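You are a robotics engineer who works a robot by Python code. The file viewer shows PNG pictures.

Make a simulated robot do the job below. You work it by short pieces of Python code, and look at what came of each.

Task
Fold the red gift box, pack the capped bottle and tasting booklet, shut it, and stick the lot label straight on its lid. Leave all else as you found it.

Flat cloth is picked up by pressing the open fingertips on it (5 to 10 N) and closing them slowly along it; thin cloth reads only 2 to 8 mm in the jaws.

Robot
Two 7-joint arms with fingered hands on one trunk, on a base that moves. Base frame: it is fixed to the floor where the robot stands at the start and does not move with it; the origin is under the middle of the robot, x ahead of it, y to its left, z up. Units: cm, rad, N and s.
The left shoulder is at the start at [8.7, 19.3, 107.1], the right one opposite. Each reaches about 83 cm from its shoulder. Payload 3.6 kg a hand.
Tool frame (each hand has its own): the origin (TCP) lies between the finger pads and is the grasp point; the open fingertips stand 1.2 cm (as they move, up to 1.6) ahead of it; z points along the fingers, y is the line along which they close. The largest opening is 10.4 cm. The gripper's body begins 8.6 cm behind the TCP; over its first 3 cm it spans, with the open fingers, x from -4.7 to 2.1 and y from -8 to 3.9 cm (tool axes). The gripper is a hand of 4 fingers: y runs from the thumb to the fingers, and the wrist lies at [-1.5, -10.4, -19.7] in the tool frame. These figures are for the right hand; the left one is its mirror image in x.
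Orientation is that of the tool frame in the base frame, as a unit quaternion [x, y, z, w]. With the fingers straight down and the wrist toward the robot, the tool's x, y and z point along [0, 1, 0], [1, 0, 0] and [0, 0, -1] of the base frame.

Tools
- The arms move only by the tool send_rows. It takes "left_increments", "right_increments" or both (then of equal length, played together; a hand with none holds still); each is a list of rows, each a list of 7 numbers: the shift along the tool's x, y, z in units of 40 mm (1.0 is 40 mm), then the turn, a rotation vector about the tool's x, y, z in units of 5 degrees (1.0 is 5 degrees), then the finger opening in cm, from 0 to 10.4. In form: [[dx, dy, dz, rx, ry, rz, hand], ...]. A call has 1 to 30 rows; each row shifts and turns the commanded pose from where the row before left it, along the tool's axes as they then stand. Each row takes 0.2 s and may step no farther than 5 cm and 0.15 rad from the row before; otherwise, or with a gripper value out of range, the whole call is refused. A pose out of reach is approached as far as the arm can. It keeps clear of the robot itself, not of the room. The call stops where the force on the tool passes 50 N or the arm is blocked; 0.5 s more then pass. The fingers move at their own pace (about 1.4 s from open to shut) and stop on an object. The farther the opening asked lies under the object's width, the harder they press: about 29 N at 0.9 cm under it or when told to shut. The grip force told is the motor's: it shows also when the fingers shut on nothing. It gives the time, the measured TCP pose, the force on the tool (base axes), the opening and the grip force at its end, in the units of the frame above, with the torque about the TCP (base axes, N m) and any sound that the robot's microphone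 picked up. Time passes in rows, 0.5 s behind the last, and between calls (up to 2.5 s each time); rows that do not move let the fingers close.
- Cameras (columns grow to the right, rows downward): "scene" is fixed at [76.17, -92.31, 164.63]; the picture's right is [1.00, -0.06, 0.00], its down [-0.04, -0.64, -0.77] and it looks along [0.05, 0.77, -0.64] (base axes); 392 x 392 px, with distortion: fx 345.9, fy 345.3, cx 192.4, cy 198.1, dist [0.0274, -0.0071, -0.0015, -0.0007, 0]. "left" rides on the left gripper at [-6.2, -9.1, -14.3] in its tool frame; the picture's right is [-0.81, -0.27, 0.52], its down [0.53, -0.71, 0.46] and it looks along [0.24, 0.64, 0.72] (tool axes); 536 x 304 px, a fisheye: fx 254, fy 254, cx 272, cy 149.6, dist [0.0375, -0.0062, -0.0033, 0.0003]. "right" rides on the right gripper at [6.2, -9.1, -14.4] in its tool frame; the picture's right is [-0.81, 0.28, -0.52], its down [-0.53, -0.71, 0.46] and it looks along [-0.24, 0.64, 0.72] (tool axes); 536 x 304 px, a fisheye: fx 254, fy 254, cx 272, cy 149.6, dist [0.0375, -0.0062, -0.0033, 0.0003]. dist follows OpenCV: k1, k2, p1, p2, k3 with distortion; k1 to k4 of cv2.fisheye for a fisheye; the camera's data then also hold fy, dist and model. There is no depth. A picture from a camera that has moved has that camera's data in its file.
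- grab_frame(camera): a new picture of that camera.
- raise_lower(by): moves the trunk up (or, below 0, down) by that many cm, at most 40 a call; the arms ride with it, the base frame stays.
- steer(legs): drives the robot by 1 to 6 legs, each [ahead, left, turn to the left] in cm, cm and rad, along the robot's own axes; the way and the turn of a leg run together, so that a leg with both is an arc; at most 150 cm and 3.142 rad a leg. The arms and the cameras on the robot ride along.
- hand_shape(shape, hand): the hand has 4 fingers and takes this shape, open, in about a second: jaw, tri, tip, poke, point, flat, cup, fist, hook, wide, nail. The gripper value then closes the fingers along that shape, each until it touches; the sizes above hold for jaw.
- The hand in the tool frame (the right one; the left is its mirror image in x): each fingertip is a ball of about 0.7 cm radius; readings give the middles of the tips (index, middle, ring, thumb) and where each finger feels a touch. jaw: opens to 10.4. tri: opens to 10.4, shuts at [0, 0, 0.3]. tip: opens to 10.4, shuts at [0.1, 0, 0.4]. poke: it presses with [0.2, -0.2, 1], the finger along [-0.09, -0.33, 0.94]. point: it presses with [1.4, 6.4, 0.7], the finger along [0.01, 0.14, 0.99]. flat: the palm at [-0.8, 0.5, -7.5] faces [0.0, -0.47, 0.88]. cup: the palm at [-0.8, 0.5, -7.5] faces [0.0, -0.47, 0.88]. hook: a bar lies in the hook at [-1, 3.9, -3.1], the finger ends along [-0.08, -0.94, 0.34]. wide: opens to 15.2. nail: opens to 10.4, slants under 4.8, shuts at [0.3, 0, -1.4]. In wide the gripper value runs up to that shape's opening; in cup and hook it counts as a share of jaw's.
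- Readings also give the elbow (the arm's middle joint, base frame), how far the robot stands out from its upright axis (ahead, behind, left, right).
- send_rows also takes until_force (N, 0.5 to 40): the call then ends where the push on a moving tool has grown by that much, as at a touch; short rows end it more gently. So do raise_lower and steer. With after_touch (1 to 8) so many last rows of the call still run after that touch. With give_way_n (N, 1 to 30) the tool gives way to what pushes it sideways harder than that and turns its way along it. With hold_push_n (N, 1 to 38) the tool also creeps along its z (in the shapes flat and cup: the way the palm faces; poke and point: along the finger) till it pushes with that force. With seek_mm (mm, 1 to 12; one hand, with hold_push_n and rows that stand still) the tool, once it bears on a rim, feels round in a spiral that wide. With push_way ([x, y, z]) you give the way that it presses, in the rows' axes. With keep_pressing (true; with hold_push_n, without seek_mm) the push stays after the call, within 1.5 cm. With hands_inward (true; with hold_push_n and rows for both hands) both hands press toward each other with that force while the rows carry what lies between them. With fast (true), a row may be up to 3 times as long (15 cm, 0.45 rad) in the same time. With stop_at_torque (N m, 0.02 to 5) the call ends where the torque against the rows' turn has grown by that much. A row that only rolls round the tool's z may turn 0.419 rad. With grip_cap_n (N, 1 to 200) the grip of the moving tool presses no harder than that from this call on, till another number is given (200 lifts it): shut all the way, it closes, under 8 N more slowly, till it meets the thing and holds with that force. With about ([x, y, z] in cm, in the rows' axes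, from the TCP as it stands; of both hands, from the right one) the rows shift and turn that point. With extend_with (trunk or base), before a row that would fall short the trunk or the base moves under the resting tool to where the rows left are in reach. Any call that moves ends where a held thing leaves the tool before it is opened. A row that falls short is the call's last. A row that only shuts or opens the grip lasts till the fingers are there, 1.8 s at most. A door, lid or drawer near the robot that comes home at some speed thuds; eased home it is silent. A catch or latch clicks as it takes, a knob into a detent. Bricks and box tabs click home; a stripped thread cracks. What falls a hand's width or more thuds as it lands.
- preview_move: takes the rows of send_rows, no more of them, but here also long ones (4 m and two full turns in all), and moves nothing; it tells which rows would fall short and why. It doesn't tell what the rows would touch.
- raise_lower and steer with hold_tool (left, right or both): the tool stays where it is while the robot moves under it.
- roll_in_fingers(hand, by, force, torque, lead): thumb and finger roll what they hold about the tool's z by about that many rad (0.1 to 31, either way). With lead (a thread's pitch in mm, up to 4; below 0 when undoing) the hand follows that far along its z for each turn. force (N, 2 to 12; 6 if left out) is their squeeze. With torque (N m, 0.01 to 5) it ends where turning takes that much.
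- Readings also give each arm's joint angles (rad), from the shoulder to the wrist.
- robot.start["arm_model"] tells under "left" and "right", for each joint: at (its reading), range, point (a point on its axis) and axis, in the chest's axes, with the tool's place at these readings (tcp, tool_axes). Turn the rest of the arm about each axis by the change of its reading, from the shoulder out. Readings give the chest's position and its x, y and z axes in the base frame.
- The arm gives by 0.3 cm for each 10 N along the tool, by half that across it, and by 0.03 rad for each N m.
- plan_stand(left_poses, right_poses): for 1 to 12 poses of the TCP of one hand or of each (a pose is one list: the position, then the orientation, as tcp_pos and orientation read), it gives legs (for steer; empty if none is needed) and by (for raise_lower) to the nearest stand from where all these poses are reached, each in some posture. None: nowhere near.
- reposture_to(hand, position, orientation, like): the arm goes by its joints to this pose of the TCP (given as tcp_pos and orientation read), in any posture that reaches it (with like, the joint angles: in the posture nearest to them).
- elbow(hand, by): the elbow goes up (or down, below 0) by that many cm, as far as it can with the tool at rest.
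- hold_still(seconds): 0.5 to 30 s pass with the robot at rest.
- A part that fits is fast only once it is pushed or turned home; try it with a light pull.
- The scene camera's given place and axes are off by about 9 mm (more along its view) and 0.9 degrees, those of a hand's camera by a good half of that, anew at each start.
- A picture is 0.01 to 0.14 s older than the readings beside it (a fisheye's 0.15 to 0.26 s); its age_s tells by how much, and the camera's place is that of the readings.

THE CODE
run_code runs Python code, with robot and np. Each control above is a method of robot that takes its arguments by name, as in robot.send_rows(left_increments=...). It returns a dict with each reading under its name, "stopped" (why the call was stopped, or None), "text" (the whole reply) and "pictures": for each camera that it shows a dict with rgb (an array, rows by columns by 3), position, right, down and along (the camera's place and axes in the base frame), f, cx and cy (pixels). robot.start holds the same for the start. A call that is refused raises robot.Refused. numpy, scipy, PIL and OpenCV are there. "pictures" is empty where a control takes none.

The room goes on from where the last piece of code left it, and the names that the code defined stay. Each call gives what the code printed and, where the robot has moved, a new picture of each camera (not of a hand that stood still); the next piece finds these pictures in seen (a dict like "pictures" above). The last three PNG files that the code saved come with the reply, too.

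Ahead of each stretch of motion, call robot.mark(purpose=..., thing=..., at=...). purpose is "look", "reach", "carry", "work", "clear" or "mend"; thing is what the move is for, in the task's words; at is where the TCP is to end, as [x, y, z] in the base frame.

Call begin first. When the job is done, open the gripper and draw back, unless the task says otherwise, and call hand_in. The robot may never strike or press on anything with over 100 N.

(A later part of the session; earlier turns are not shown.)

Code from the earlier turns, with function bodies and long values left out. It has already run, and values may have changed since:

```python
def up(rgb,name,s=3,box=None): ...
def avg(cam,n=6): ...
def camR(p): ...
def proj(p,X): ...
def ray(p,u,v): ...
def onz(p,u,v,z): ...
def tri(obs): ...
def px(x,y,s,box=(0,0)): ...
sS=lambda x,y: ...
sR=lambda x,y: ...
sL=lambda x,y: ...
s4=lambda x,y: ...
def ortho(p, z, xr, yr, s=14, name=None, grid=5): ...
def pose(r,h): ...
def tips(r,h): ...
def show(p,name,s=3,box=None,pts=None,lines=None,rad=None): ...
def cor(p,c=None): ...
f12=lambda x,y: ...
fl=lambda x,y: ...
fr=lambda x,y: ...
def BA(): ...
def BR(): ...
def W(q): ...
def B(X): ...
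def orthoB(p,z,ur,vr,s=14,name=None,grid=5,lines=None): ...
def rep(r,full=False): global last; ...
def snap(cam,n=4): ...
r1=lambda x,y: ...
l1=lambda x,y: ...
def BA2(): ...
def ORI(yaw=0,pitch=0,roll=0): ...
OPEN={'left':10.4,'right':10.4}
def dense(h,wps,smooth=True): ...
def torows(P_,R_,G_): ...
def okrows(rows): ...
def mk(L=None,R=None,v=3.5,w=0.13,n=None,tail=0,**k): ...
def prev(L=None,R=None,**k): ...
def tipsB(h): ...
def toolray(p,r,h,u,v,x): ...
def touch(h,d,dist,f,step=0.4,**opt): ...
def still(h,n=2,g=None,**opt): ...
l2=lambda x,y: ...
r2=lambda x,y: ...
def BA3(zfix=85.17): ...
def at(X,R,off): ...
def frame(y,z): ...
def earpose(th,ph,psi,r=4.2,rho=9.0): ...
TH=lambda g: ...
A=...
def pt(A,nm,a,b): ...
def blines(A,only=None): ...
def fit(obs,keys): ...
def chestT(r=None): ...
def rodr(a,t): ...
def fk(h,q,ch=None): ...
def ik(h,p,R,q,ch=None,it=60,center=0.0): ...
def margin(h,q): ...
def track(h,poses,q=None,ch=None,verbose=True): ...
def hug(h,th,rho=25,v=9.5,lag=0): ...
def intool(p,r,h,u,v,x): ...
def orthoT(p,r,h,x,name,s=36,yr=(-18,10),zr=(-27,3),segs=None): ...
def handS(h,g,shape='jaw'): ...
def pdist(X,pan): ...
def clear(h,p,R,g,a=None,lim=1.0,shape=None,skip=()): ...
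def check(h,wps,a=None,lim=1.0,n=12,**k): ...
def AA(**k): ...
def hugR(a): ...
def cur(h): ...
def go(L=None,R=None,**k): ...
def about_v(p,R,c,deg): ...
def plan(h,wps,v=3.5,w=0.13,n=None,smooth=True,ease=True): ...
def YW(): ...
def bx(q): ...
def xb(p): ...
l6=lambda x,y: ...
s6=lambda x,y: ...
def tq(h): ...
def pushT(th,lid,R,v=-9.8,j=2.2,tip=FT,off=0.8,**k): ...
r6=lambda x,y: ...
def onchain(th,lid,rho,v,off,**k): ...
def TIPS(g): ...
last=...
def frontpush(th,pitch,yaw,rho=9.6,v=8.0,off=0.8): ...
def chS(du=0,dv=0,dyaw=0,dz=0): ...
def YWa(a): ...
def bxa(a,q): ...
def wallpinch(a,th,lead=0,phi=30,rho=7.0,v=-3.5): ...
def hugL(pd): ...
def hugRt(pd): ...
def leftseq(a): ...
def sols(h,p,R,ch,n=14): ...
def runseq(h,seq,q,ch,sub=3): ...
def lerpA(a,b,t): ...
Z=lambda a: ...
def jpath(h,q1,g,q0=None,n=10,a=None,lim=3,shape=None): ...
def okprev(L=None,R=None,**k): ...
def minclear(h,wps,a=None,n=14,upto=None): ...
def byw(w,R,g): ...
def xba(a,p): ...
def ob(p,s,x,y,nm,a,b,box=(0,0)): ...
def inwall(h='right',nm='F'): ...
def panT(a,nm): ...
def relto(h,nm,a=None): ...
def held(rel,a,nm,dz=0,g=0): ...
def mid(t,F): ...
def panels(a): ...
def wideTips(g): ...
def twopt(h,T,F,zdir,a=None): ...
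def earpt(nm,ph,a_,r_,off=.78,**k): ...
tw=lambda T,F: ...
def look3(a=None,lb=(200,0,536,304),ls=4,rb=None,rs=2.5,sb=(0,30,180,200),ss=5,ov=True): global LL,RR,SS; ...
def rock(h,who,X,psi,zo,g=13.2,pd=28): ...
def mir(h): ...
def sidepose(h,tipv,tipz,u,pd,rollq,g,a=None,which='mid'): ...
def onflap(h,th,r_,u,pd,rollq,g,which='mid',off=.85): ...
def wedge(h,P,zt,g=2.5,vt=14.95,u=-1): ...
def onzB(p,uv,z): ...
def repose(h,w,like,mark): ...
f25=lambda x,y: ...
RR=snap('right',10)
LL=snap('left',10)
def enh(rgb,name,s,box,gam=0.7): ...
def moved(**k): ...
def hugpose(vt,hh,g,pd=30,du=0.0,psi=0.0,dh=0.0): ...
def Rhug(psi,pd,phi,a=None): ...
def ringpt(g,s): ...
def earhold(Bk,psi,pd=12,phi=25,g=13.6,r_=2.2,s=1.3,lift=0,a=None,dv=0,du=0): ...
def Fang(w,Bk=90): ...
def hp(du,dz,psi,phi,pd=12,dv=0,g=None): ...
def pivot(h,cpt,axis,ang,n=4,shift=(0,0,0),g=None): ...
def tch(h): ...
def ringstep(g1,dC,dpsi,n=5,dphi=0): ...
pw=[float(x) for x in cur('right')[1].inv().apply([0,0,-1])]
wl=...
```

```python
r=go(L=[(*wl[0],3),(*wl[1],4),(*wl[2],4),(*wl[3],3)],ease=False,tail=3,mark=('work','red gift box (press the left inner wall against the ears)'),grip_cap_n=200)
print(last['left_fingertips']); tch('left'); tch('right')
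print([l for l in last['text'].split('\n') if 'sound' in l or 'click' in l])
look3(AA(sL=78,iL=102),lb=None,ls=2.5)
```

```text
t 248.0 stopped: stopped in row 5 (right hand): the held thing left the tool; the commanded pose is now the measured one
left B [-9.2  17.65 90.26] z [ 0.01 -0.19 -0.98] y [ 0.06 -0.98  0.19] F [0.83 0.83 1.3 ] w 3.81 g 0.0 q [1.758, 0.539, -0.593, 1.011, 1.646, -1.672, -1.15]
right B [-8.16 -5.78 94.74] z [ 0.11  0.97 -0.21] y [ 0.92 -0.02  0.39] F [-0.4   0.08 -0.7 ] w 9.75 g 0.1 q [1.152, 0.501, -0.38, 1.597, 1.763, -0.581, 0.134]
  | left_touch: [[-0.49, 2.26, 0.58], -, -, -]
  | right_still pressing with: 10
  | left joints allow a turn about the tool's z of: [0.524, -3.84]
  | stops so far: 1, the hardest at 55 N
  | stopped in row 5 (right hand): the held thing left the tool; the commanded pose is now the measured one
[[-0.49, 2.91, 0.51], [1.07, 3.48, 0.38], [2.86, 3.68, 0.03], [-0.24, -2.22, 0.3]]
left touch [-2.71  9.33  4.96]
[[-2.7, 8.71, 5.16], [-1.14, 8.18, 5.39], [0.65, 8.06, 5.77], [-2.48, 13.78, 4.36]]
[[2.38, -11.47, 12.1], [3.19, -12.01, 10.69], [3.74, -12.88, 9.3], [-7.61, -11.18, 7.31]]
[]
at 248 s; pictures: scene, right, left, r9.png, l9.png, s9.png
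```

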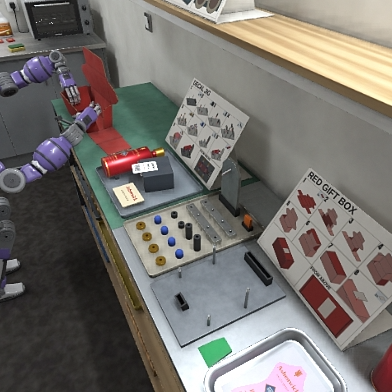

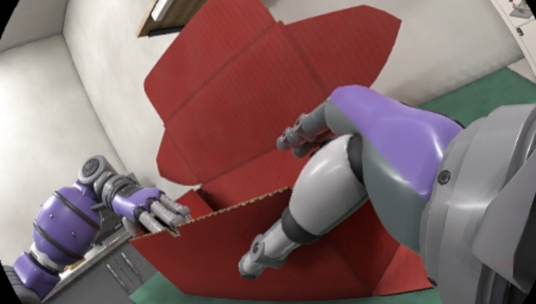

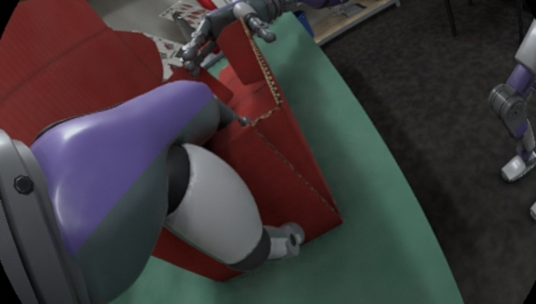

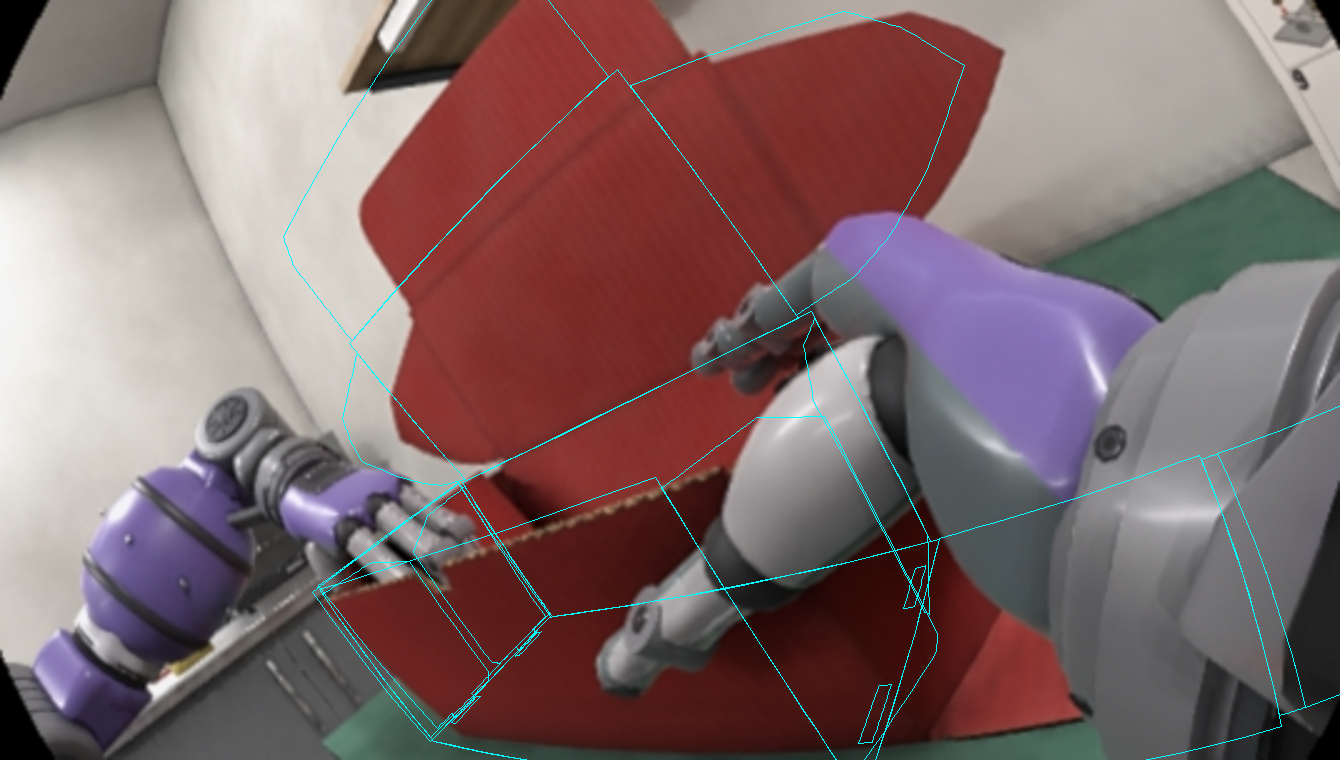

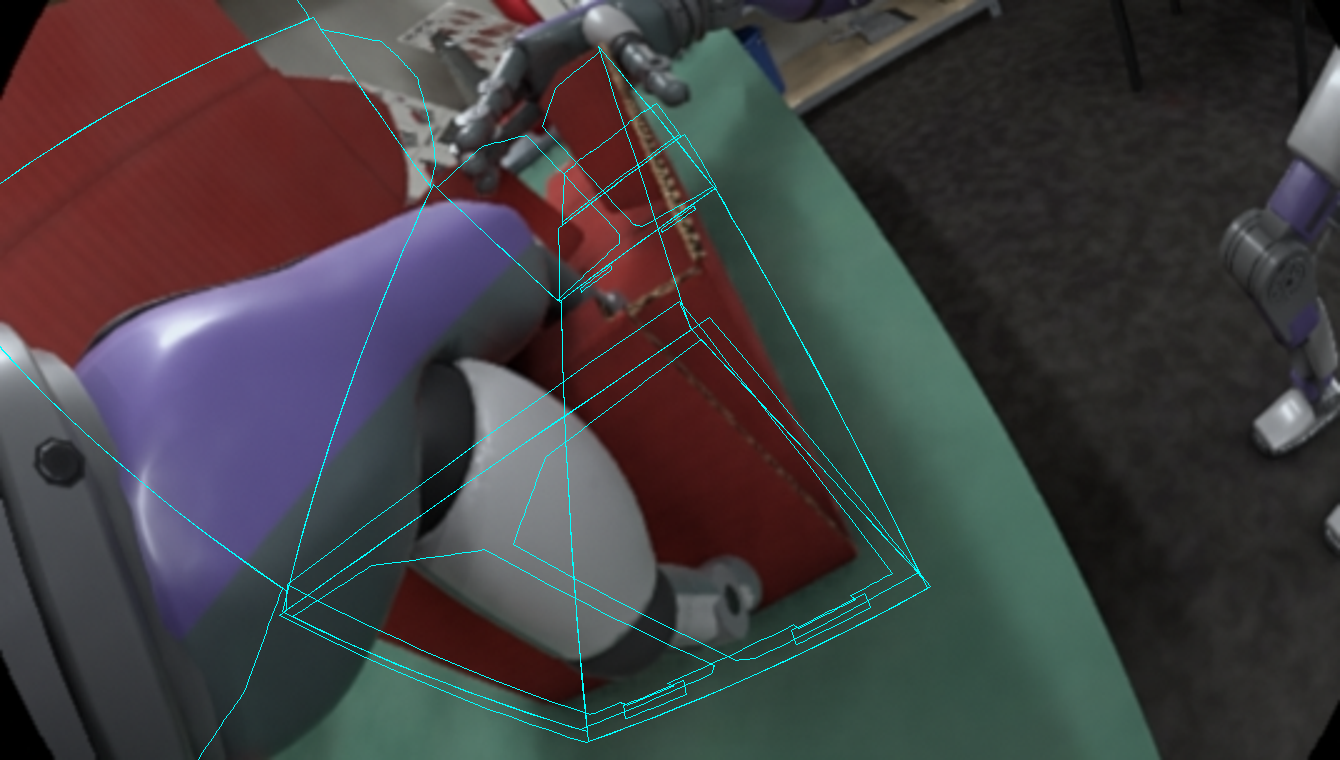

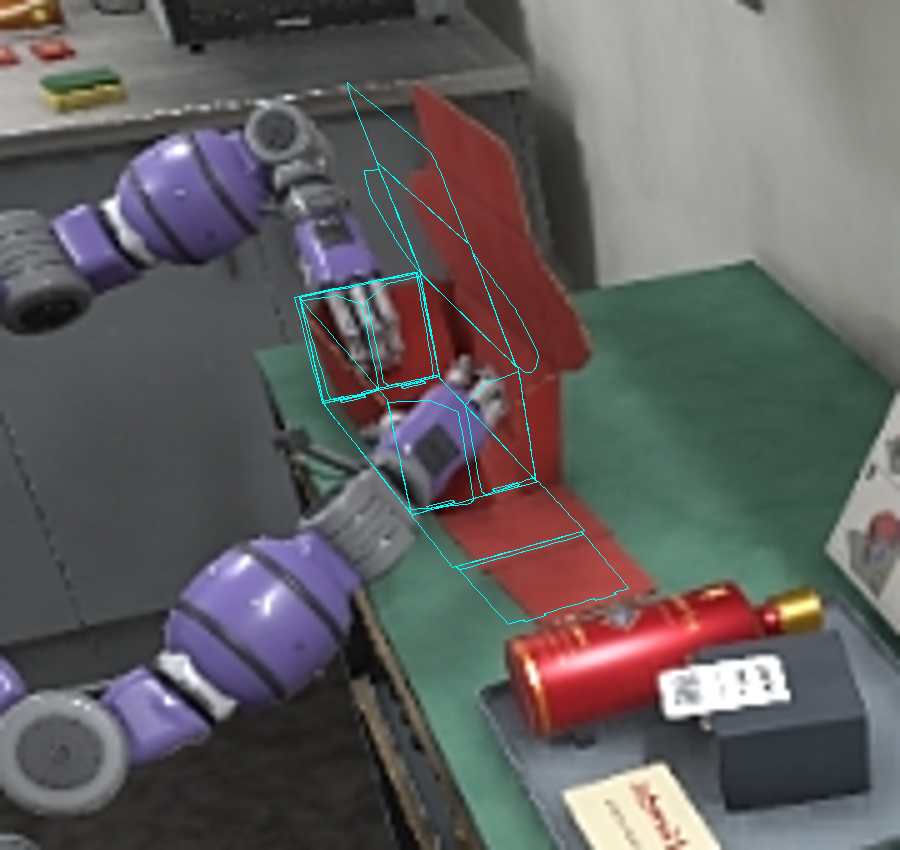

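```python
show(cor(RR),'a.png',s=4,box=(110,0,450,304)); show(cor(LL),'c.png',s=4,box=(130,0,380,304)); show(cor(SS),'b.png',s=8,box=(45,40,145,165))
```

```text
at 248 s; pictures: a.png, c.png, b.png
```

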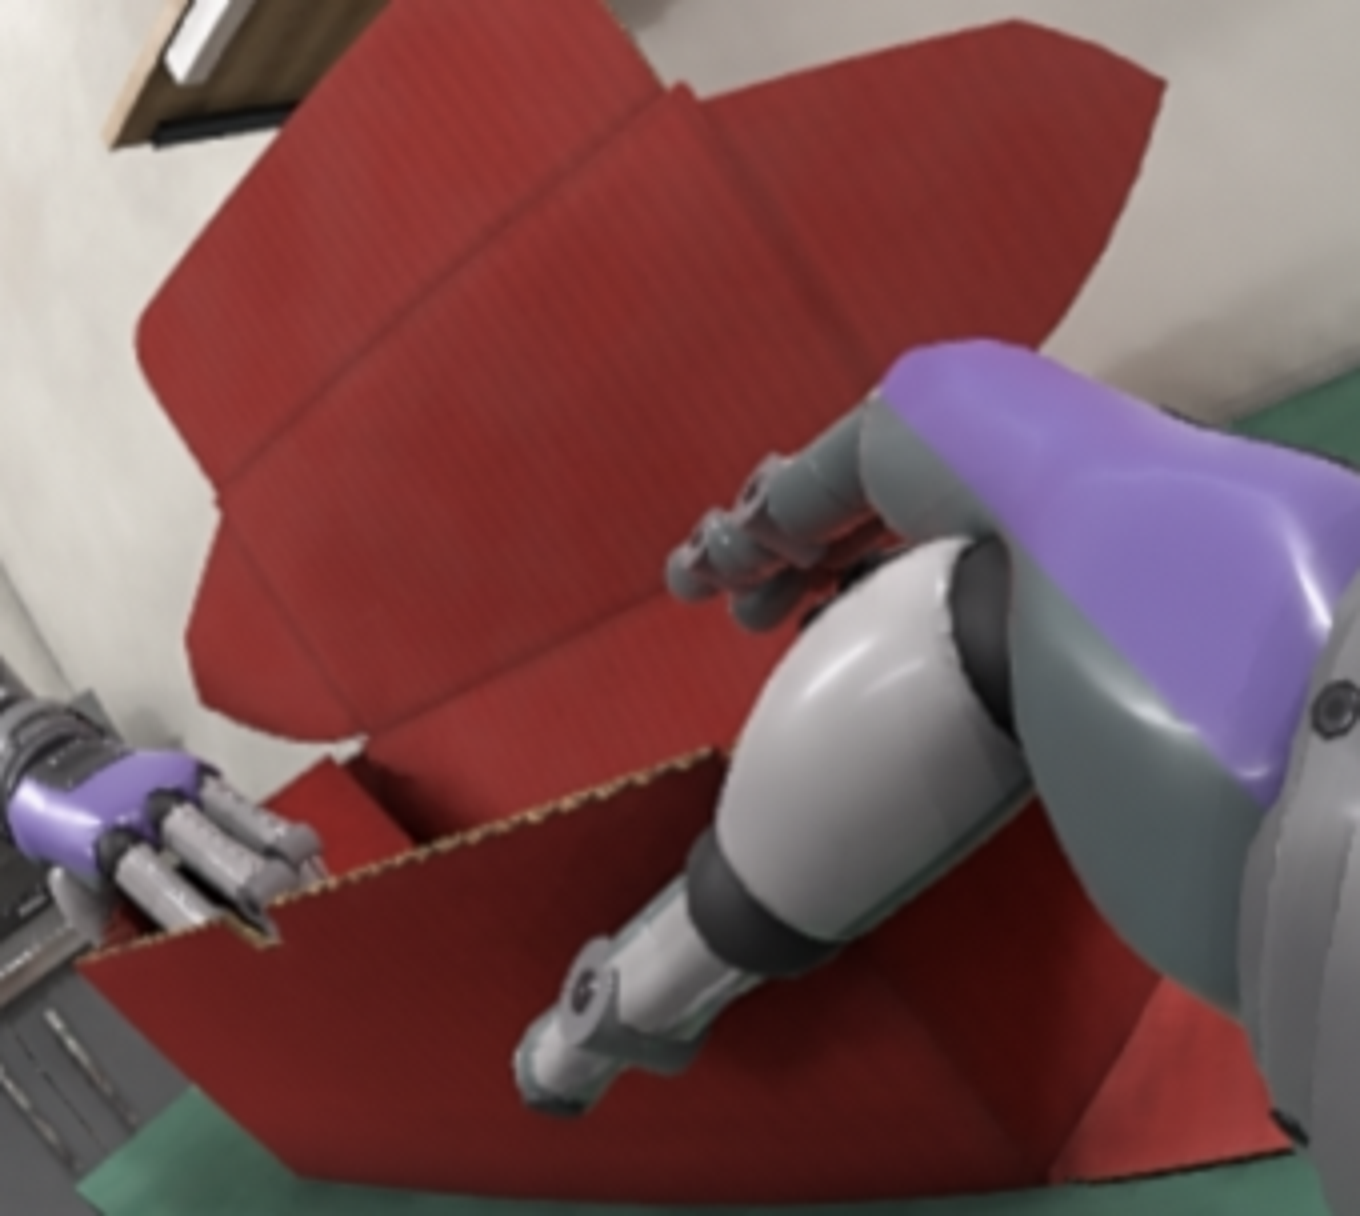

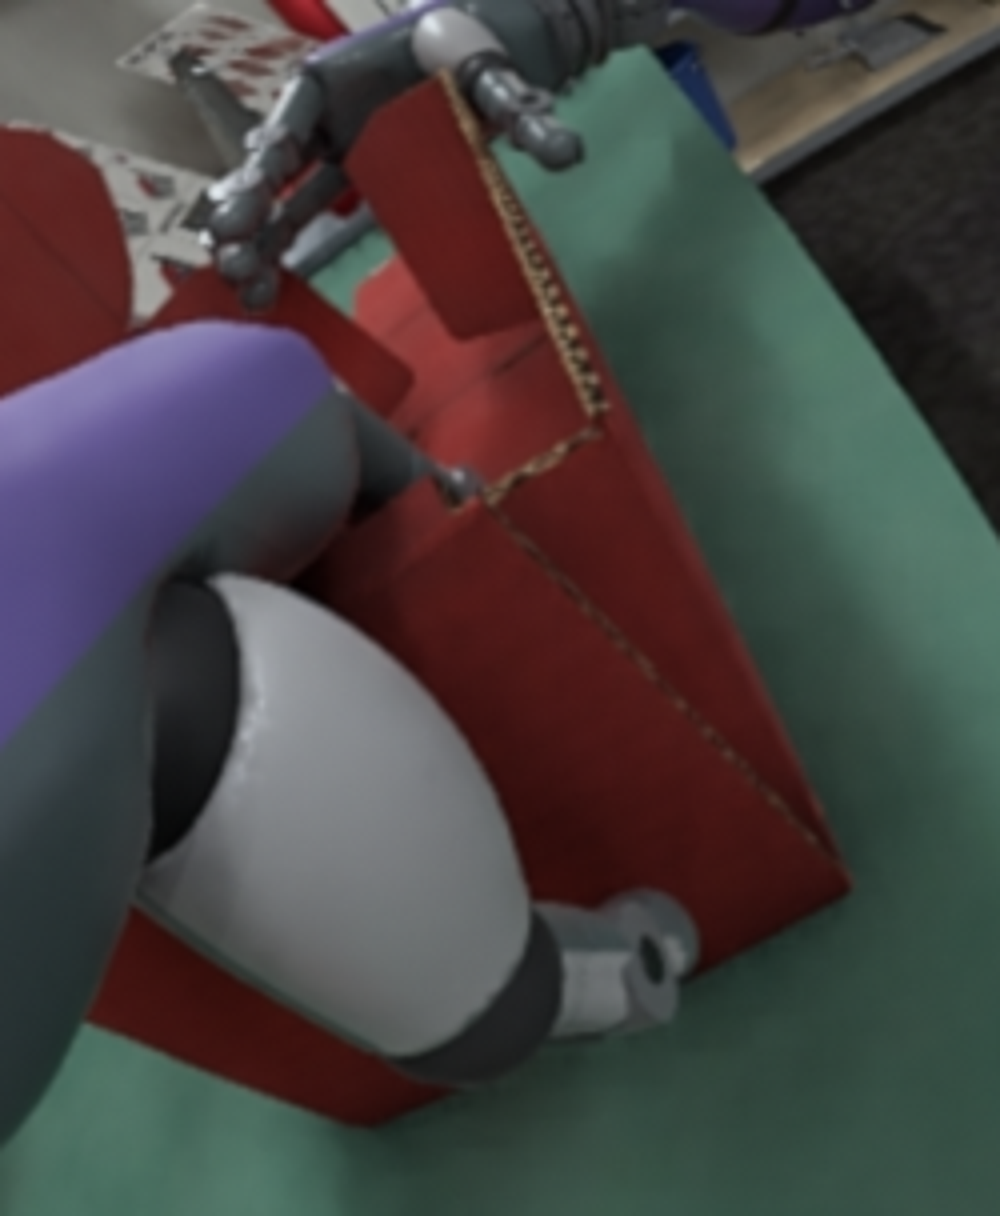

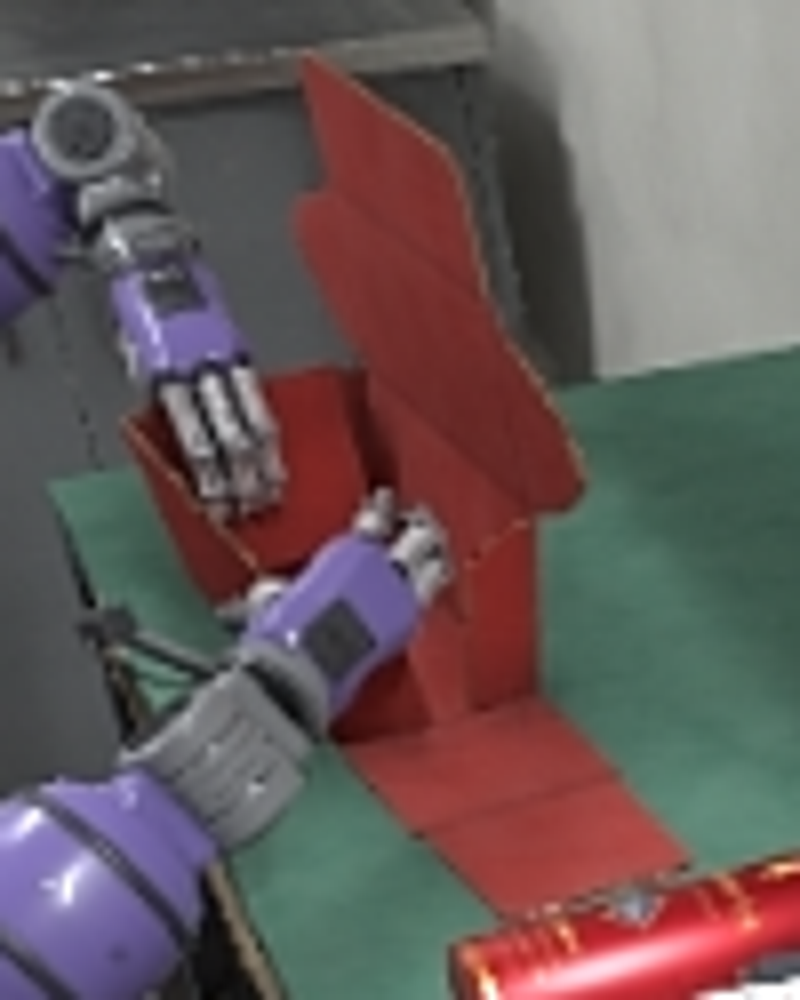

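```python
ba=(110,0);bb=(45,40);bc=(130,0)
obs=[ob(RR,4,715,750,'F',-13.8,11.35,ba),ob(RR,4,76,965,'F',13.8,11.35,ba),ob(RR,4,298,1175,'F',14.2,0,ba),ob(RR,4,1052,1183,'base',-14.2,-6.3,ba),
ob(RR,4,683,82,'lid',-13.18,11.9,ba),ob(RR,4,217,500,'lid',13.18,11.9,ba),ob(RR,4,1167,80,'dR',5.15,10.25,ba),ob(RR,4,366,736,'B',13.18,11.35,ba),ob(RR,4,330,757,'iL',5.95,0,ba),
ob(LL,4,600,408,'F',13.8,11.35,bc),ob(LL,4,851,888,'oL',-6.3,0,bc),ob(LL,4,365,1128,'oL',6.3,0,bc),ob(LL,4,482,502,'oL',-6.3,11.45,bc),ob(LL,4,445,72,'F',-13.8,11.35,bc),ob(LL,4,413,378,'BR',.8,5.9,bc),ob(LL,4,436,478,'iL',-5.95,0,bc),ob(LL,4,345,152,'FR',9.55,5.9,bc),
ob(SS,8,692,862,'iR',5.55,11.05,bb),ob(SS,8,538,692,'base',-14.2,6.3,bb),ob(SS,8,465,570,'BR',9.55,5.9,bb),ob(SS,8,533,518,'B',-13.8,11.35,bb),ob(SS,8,122,420,'F',13.8,11.35,bb)]
A.update(F=80,Bk=80,du=-4,dv=4.7)
fit(obs,['du','dv','yaw','F','Bk','FR','BR','oL','sL','lid'])
A['iL']=150-A['sL']
tch('right'); tch('left')
show(cor(RR),'r9.png',s=2.5,lines=blines(A)); show(cor(LL),'l9.png',s=2.5,lines=blines(A));show(cor(SS),'b.png',s=8,box=(45,40,145,165),lines=blines(A))
```

```text
{'du': -4.65, 'dv': 4.37, 'yaw': 3.75, 'F': 81.12, 'Bk': 83.81, 'FR': 57.41, 'BR': 61.0, 'oL': 89.15, 'sL': 67.86, 'lid': 7.76} res [-2.  -1.5 -0.1 -3.2 -0.2 -2.7  2.7 -1.1  0.7 -2.8 -1.1 -1.3  1.8 -0.5  0.1 -0.9  0.2 -3.2  0.9  0.2  2.5  1.2  0.1  1.8  0.   0.5 -0.8 -1.7 -0.2
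 -2.4  0.5 -0.3  0.9  0.9  0.4  0.4  0.4  0.4 -0.4  0.1 -0.8 -0.9 -0.3 -1.1]
[[0.61, -9.65, 12.1], [1.41, -10.2, 10.69], [1.95, -11.08, 9.3], [-9.37, -9.21, 7.31]]
left touch [-4.19 11.22  4.96]
[[-4.19, 10.6, 5.16], [-2.64, 10.05, 5.39], [-0.85, 9.91, 5.77], [-3.9, 15.67, 4.36]]
at 248 s; pictures: r9.png, l9.png, b.png
```

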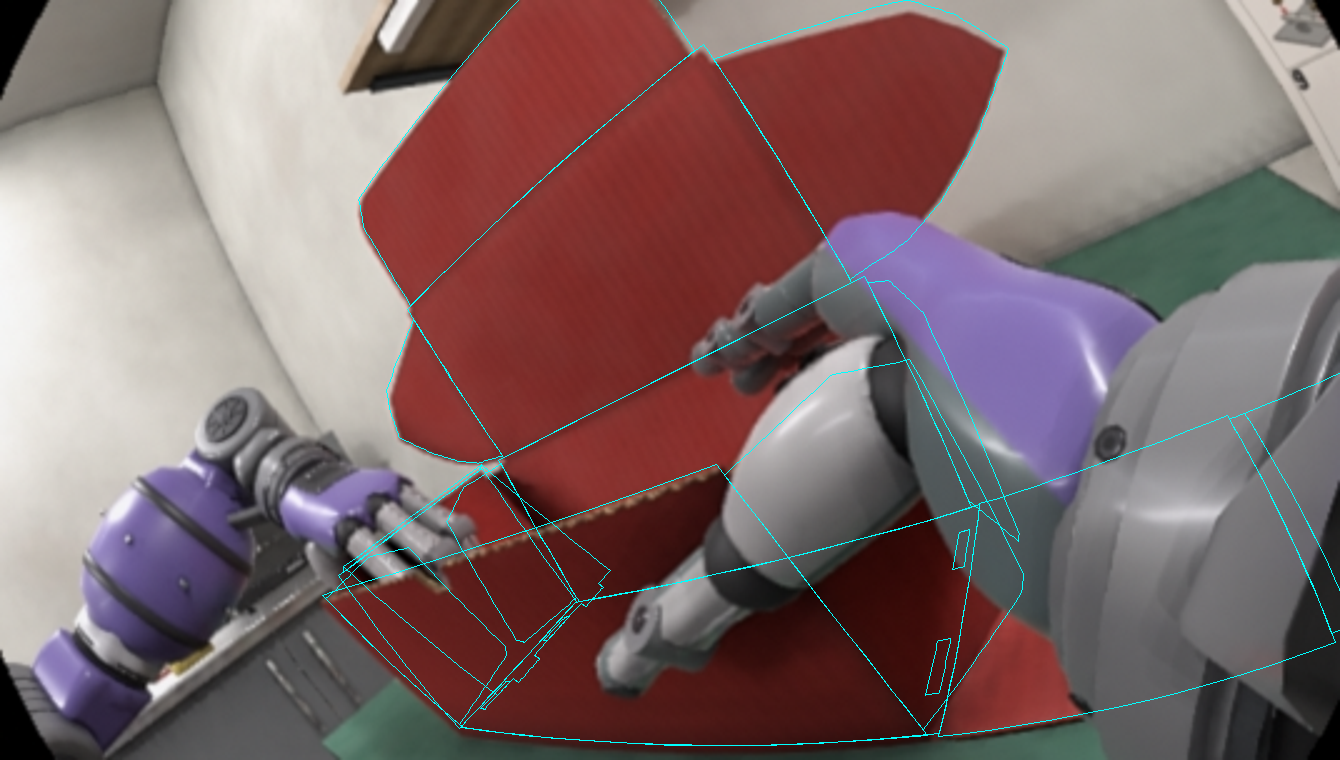

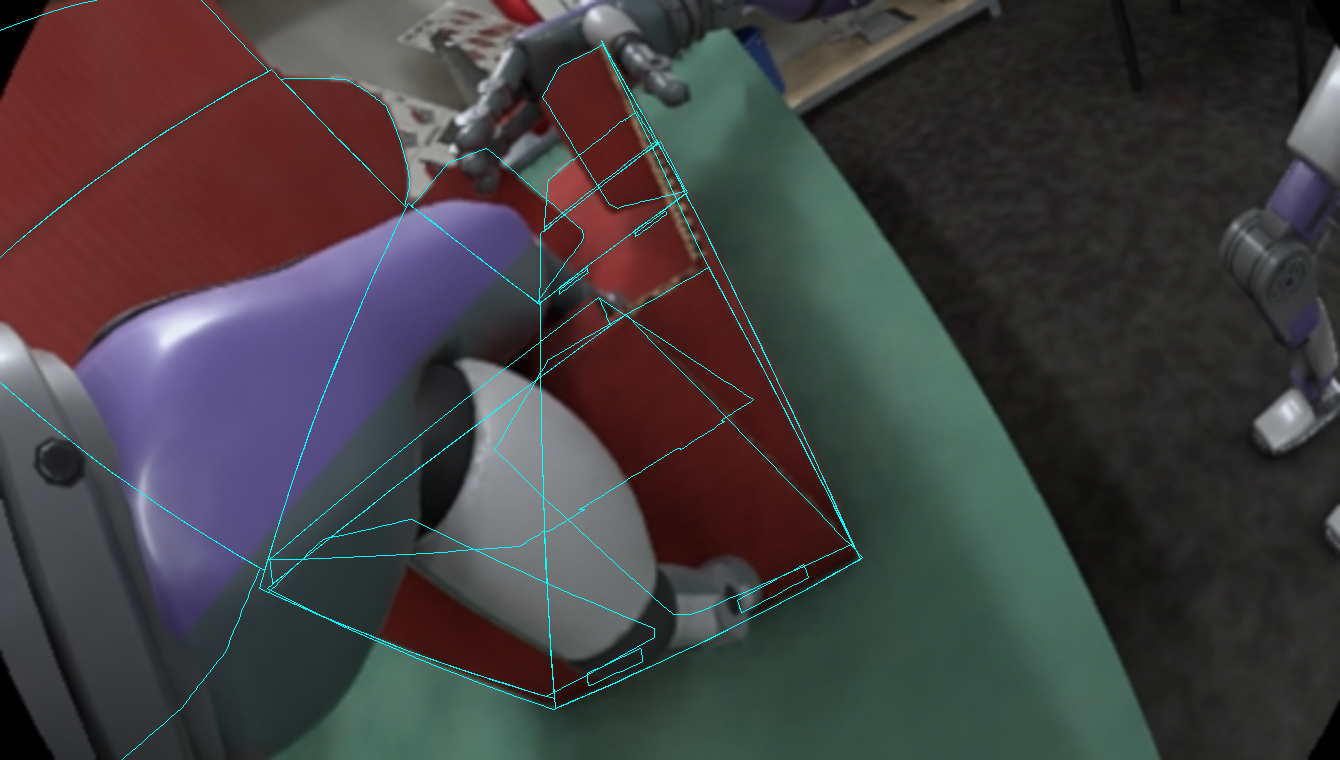

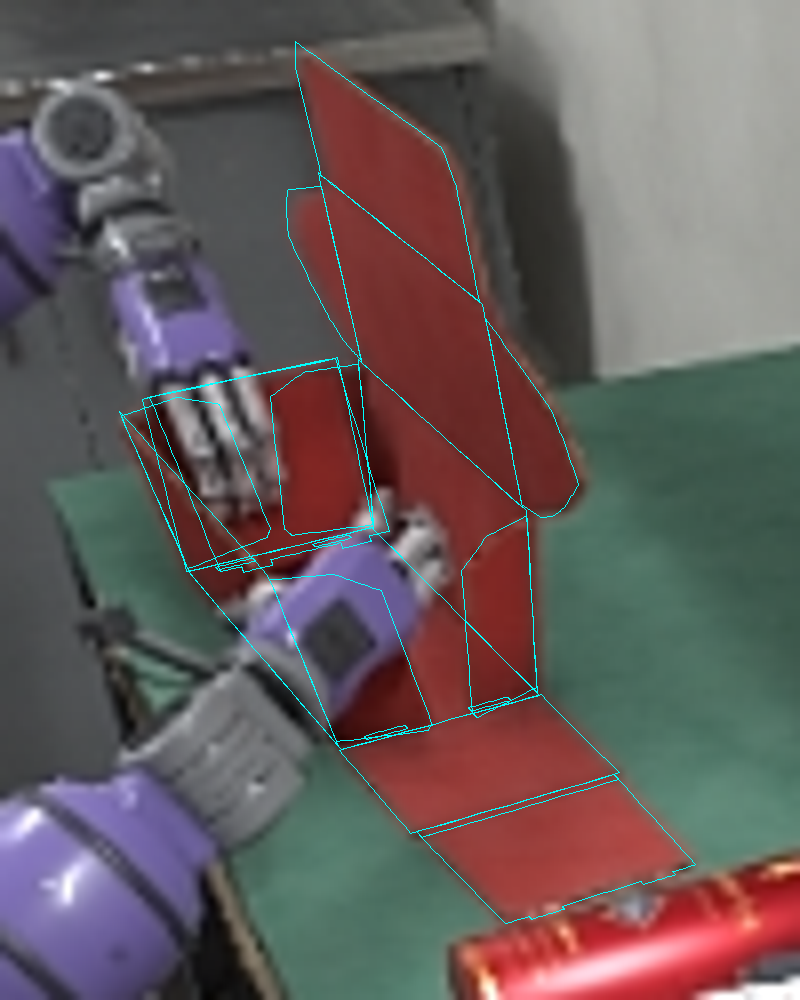

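```python
print(OPEN, last['left_width'])
OPEN['left']=4.2
wl=[wedge('left',6,4.4,g=3.0,vt=15.3,u=-3.75),wedge('left',2,4.4,g=1.6,vt=15.15,u=-3.6),wedge('left',0,4.4,g=.5,vt=15.0,u=-3.6)]
print([xba(A,w[0]).round(2) for w in wl],xba(A,cur('left')[0]).round(2))
r=go(L=[(*wl[0],4),(*wl[1],5),(*wl[2],4)],ease=False,tail=3,mark=('work','red gift box (press the left inner wall against the ears)'))
print(last['left_fingertips']); tch('left'); tch('right')
print([l for l in last['text'].split('\n') if 'sound' in l or 'click' in l])
look3(AA(sL=78,iL=102),lb=None,ls=2.5)
```

```text
{'left': 0.8, 'right': 9.9} 3.81
[array([-3.75, 13.13,  4.98]), array([-3.6 , 13.64,  4.76]), array([-3.6 , 14.03,  4.68])] [-3.68 13.55  5.09]
t 251.5 stopped: None
left B [-9.25 17.95 89.95] z [ 0.   -0.01 -1.  ] y [ 0.07 -1.    0.01] F [ 0.39 -1.29  4.7 ] w 1.89 g 29.1 q [1.813, 0.525, -0.682, 1.051, 1.527, -1.702, -1.082]
right B [-8.23 -5.75 93.46] z [ 0.11  0.97 -0.21] y [ 0.92 -0.02  0.39] F [-0.03 -0.54  0.1 ] w 9.76 g 0.0 q [1.129, 0.48, -0.367, 1.574, 1.785, -0.592, 0.077]
  | left_mean force: [1.45, -1.91, 4.21]
  | left_touch: [[-0.83, 1.19, 0.42], [1.01, 1.18, 0.41], [2.69, 1.11, 0.09], [-0.12, -0.99, 0.13]]
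  | right_mean force: [0.2, -0.2, -0.06]
  | right_still pressing with: 10
  | left joints allow a turn about the tool's z of: [0.524, -3.665]
  | stops so far: 1, the hardest at 55 N
[[-0.79, 1.59, 0.42], [1.05, 1.73, 0.24], [2.72, 1.73, 0.08], [-0.06, -1.59, 0.18]]
left touch [-4.53 12.67  4.36]
left touch [-2.69 12.68  4.37]
left touch [-1.01 12.75  4.69]
left touch [-3.82 14.85  4.65]
[[-4.49, 12.26, 4.37], [-2.65, 12.13, 4.56], [-0.98, 12.13, 4.72], [-3.76, 15.45, 4.59]]
[[0.54, -9.61, 10.82], [1.34, -10.16, 9.41], [1.88, -11.04, 8.02], [-9.44, -9.18, 6.03]]
[]
at 252 s; pictures: scene, right, left, r9.png, l9.png, s9.png
```

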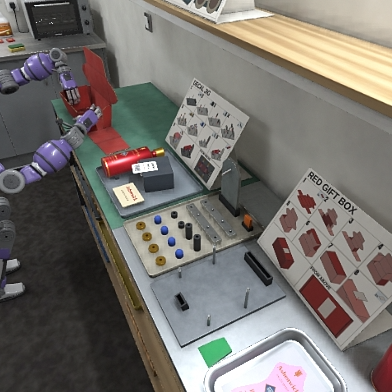

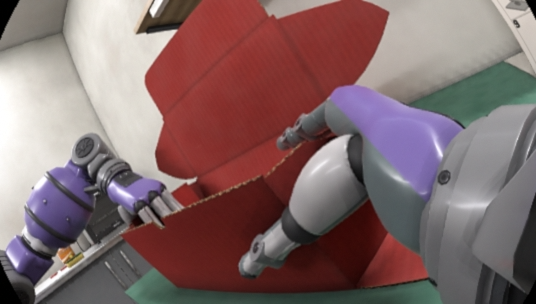

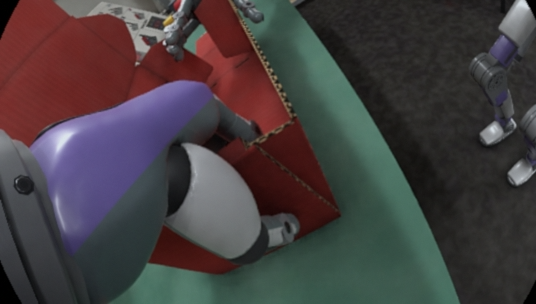

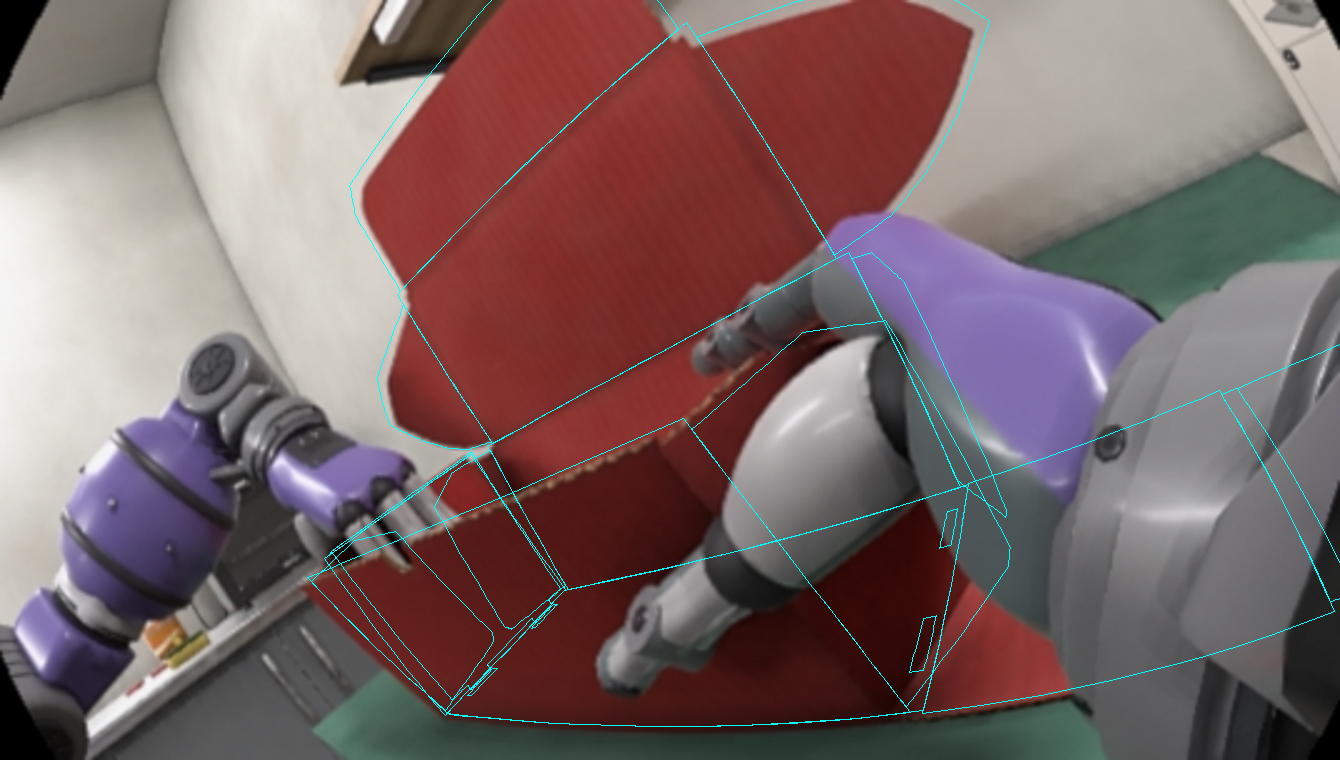

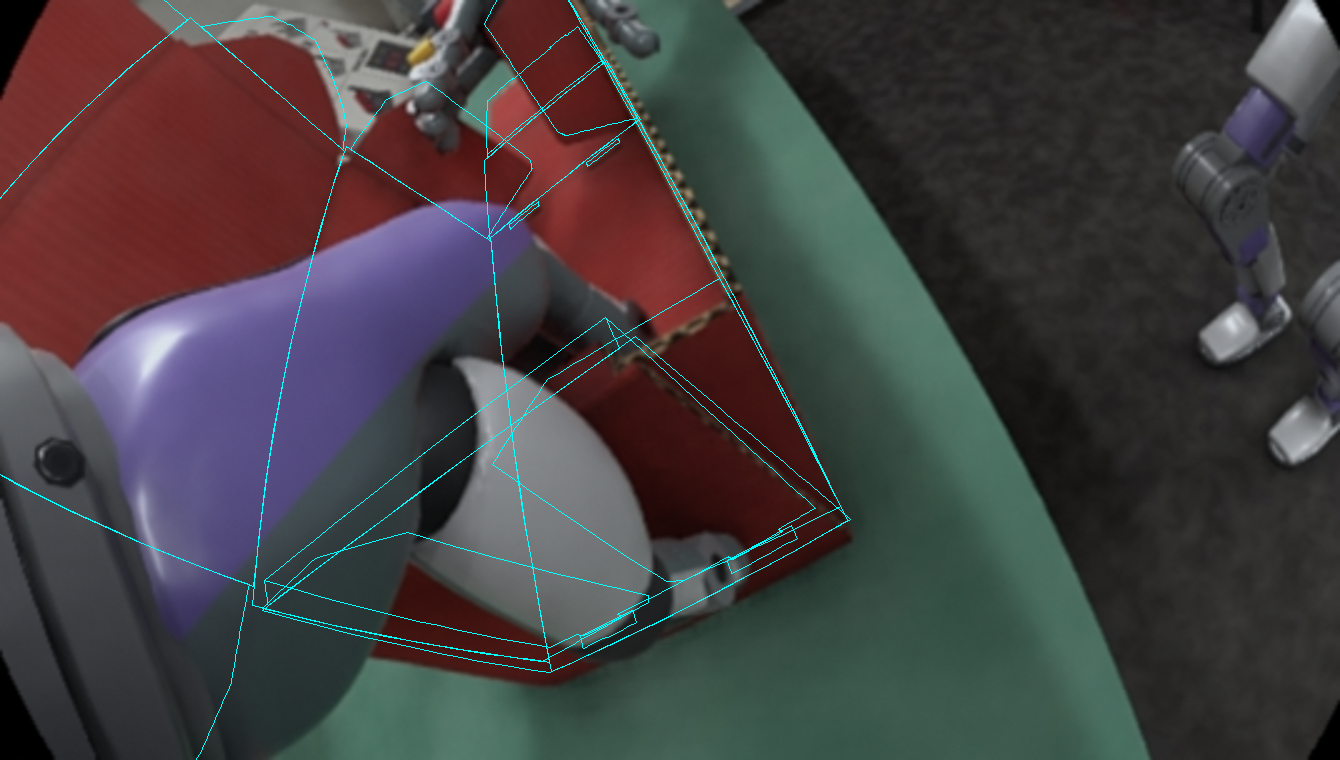

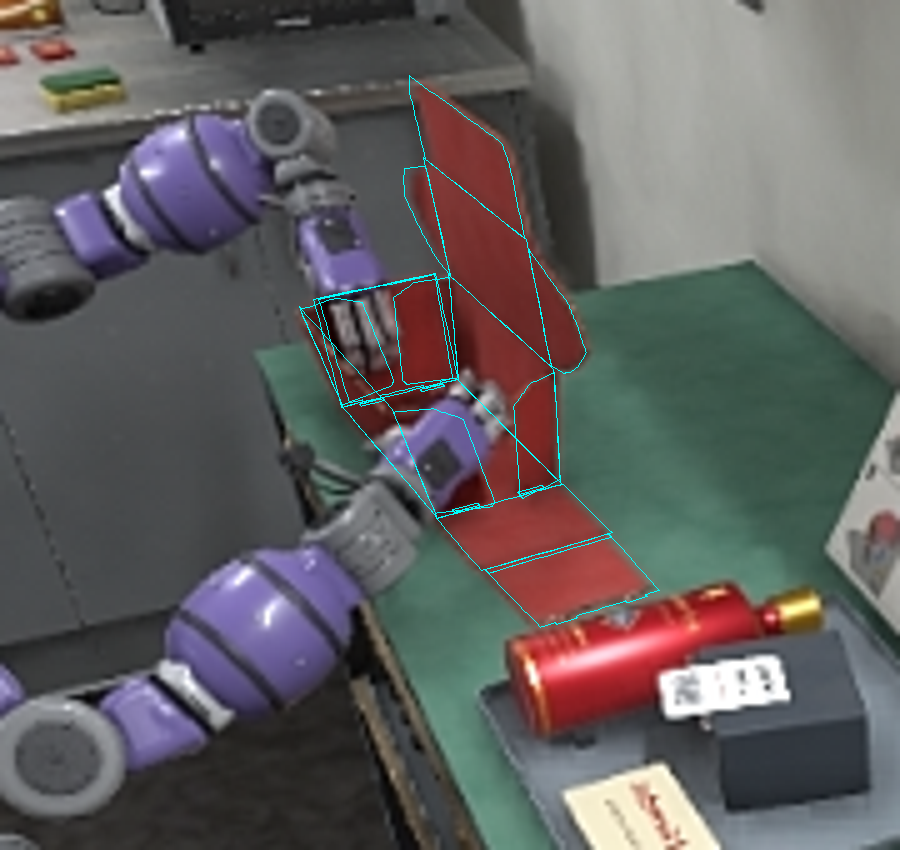

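```python
show(cor(RR),'a.png',s=4,box=(110,0,450,304)); show(cor(LL),'c.png',s=4,box=(110,0,360,304)); show(cor(SS),'b.png',s=8,box=(45,40,145,165))
```

```text
at 252 s; pictures: a.png, c.png, b.png
```

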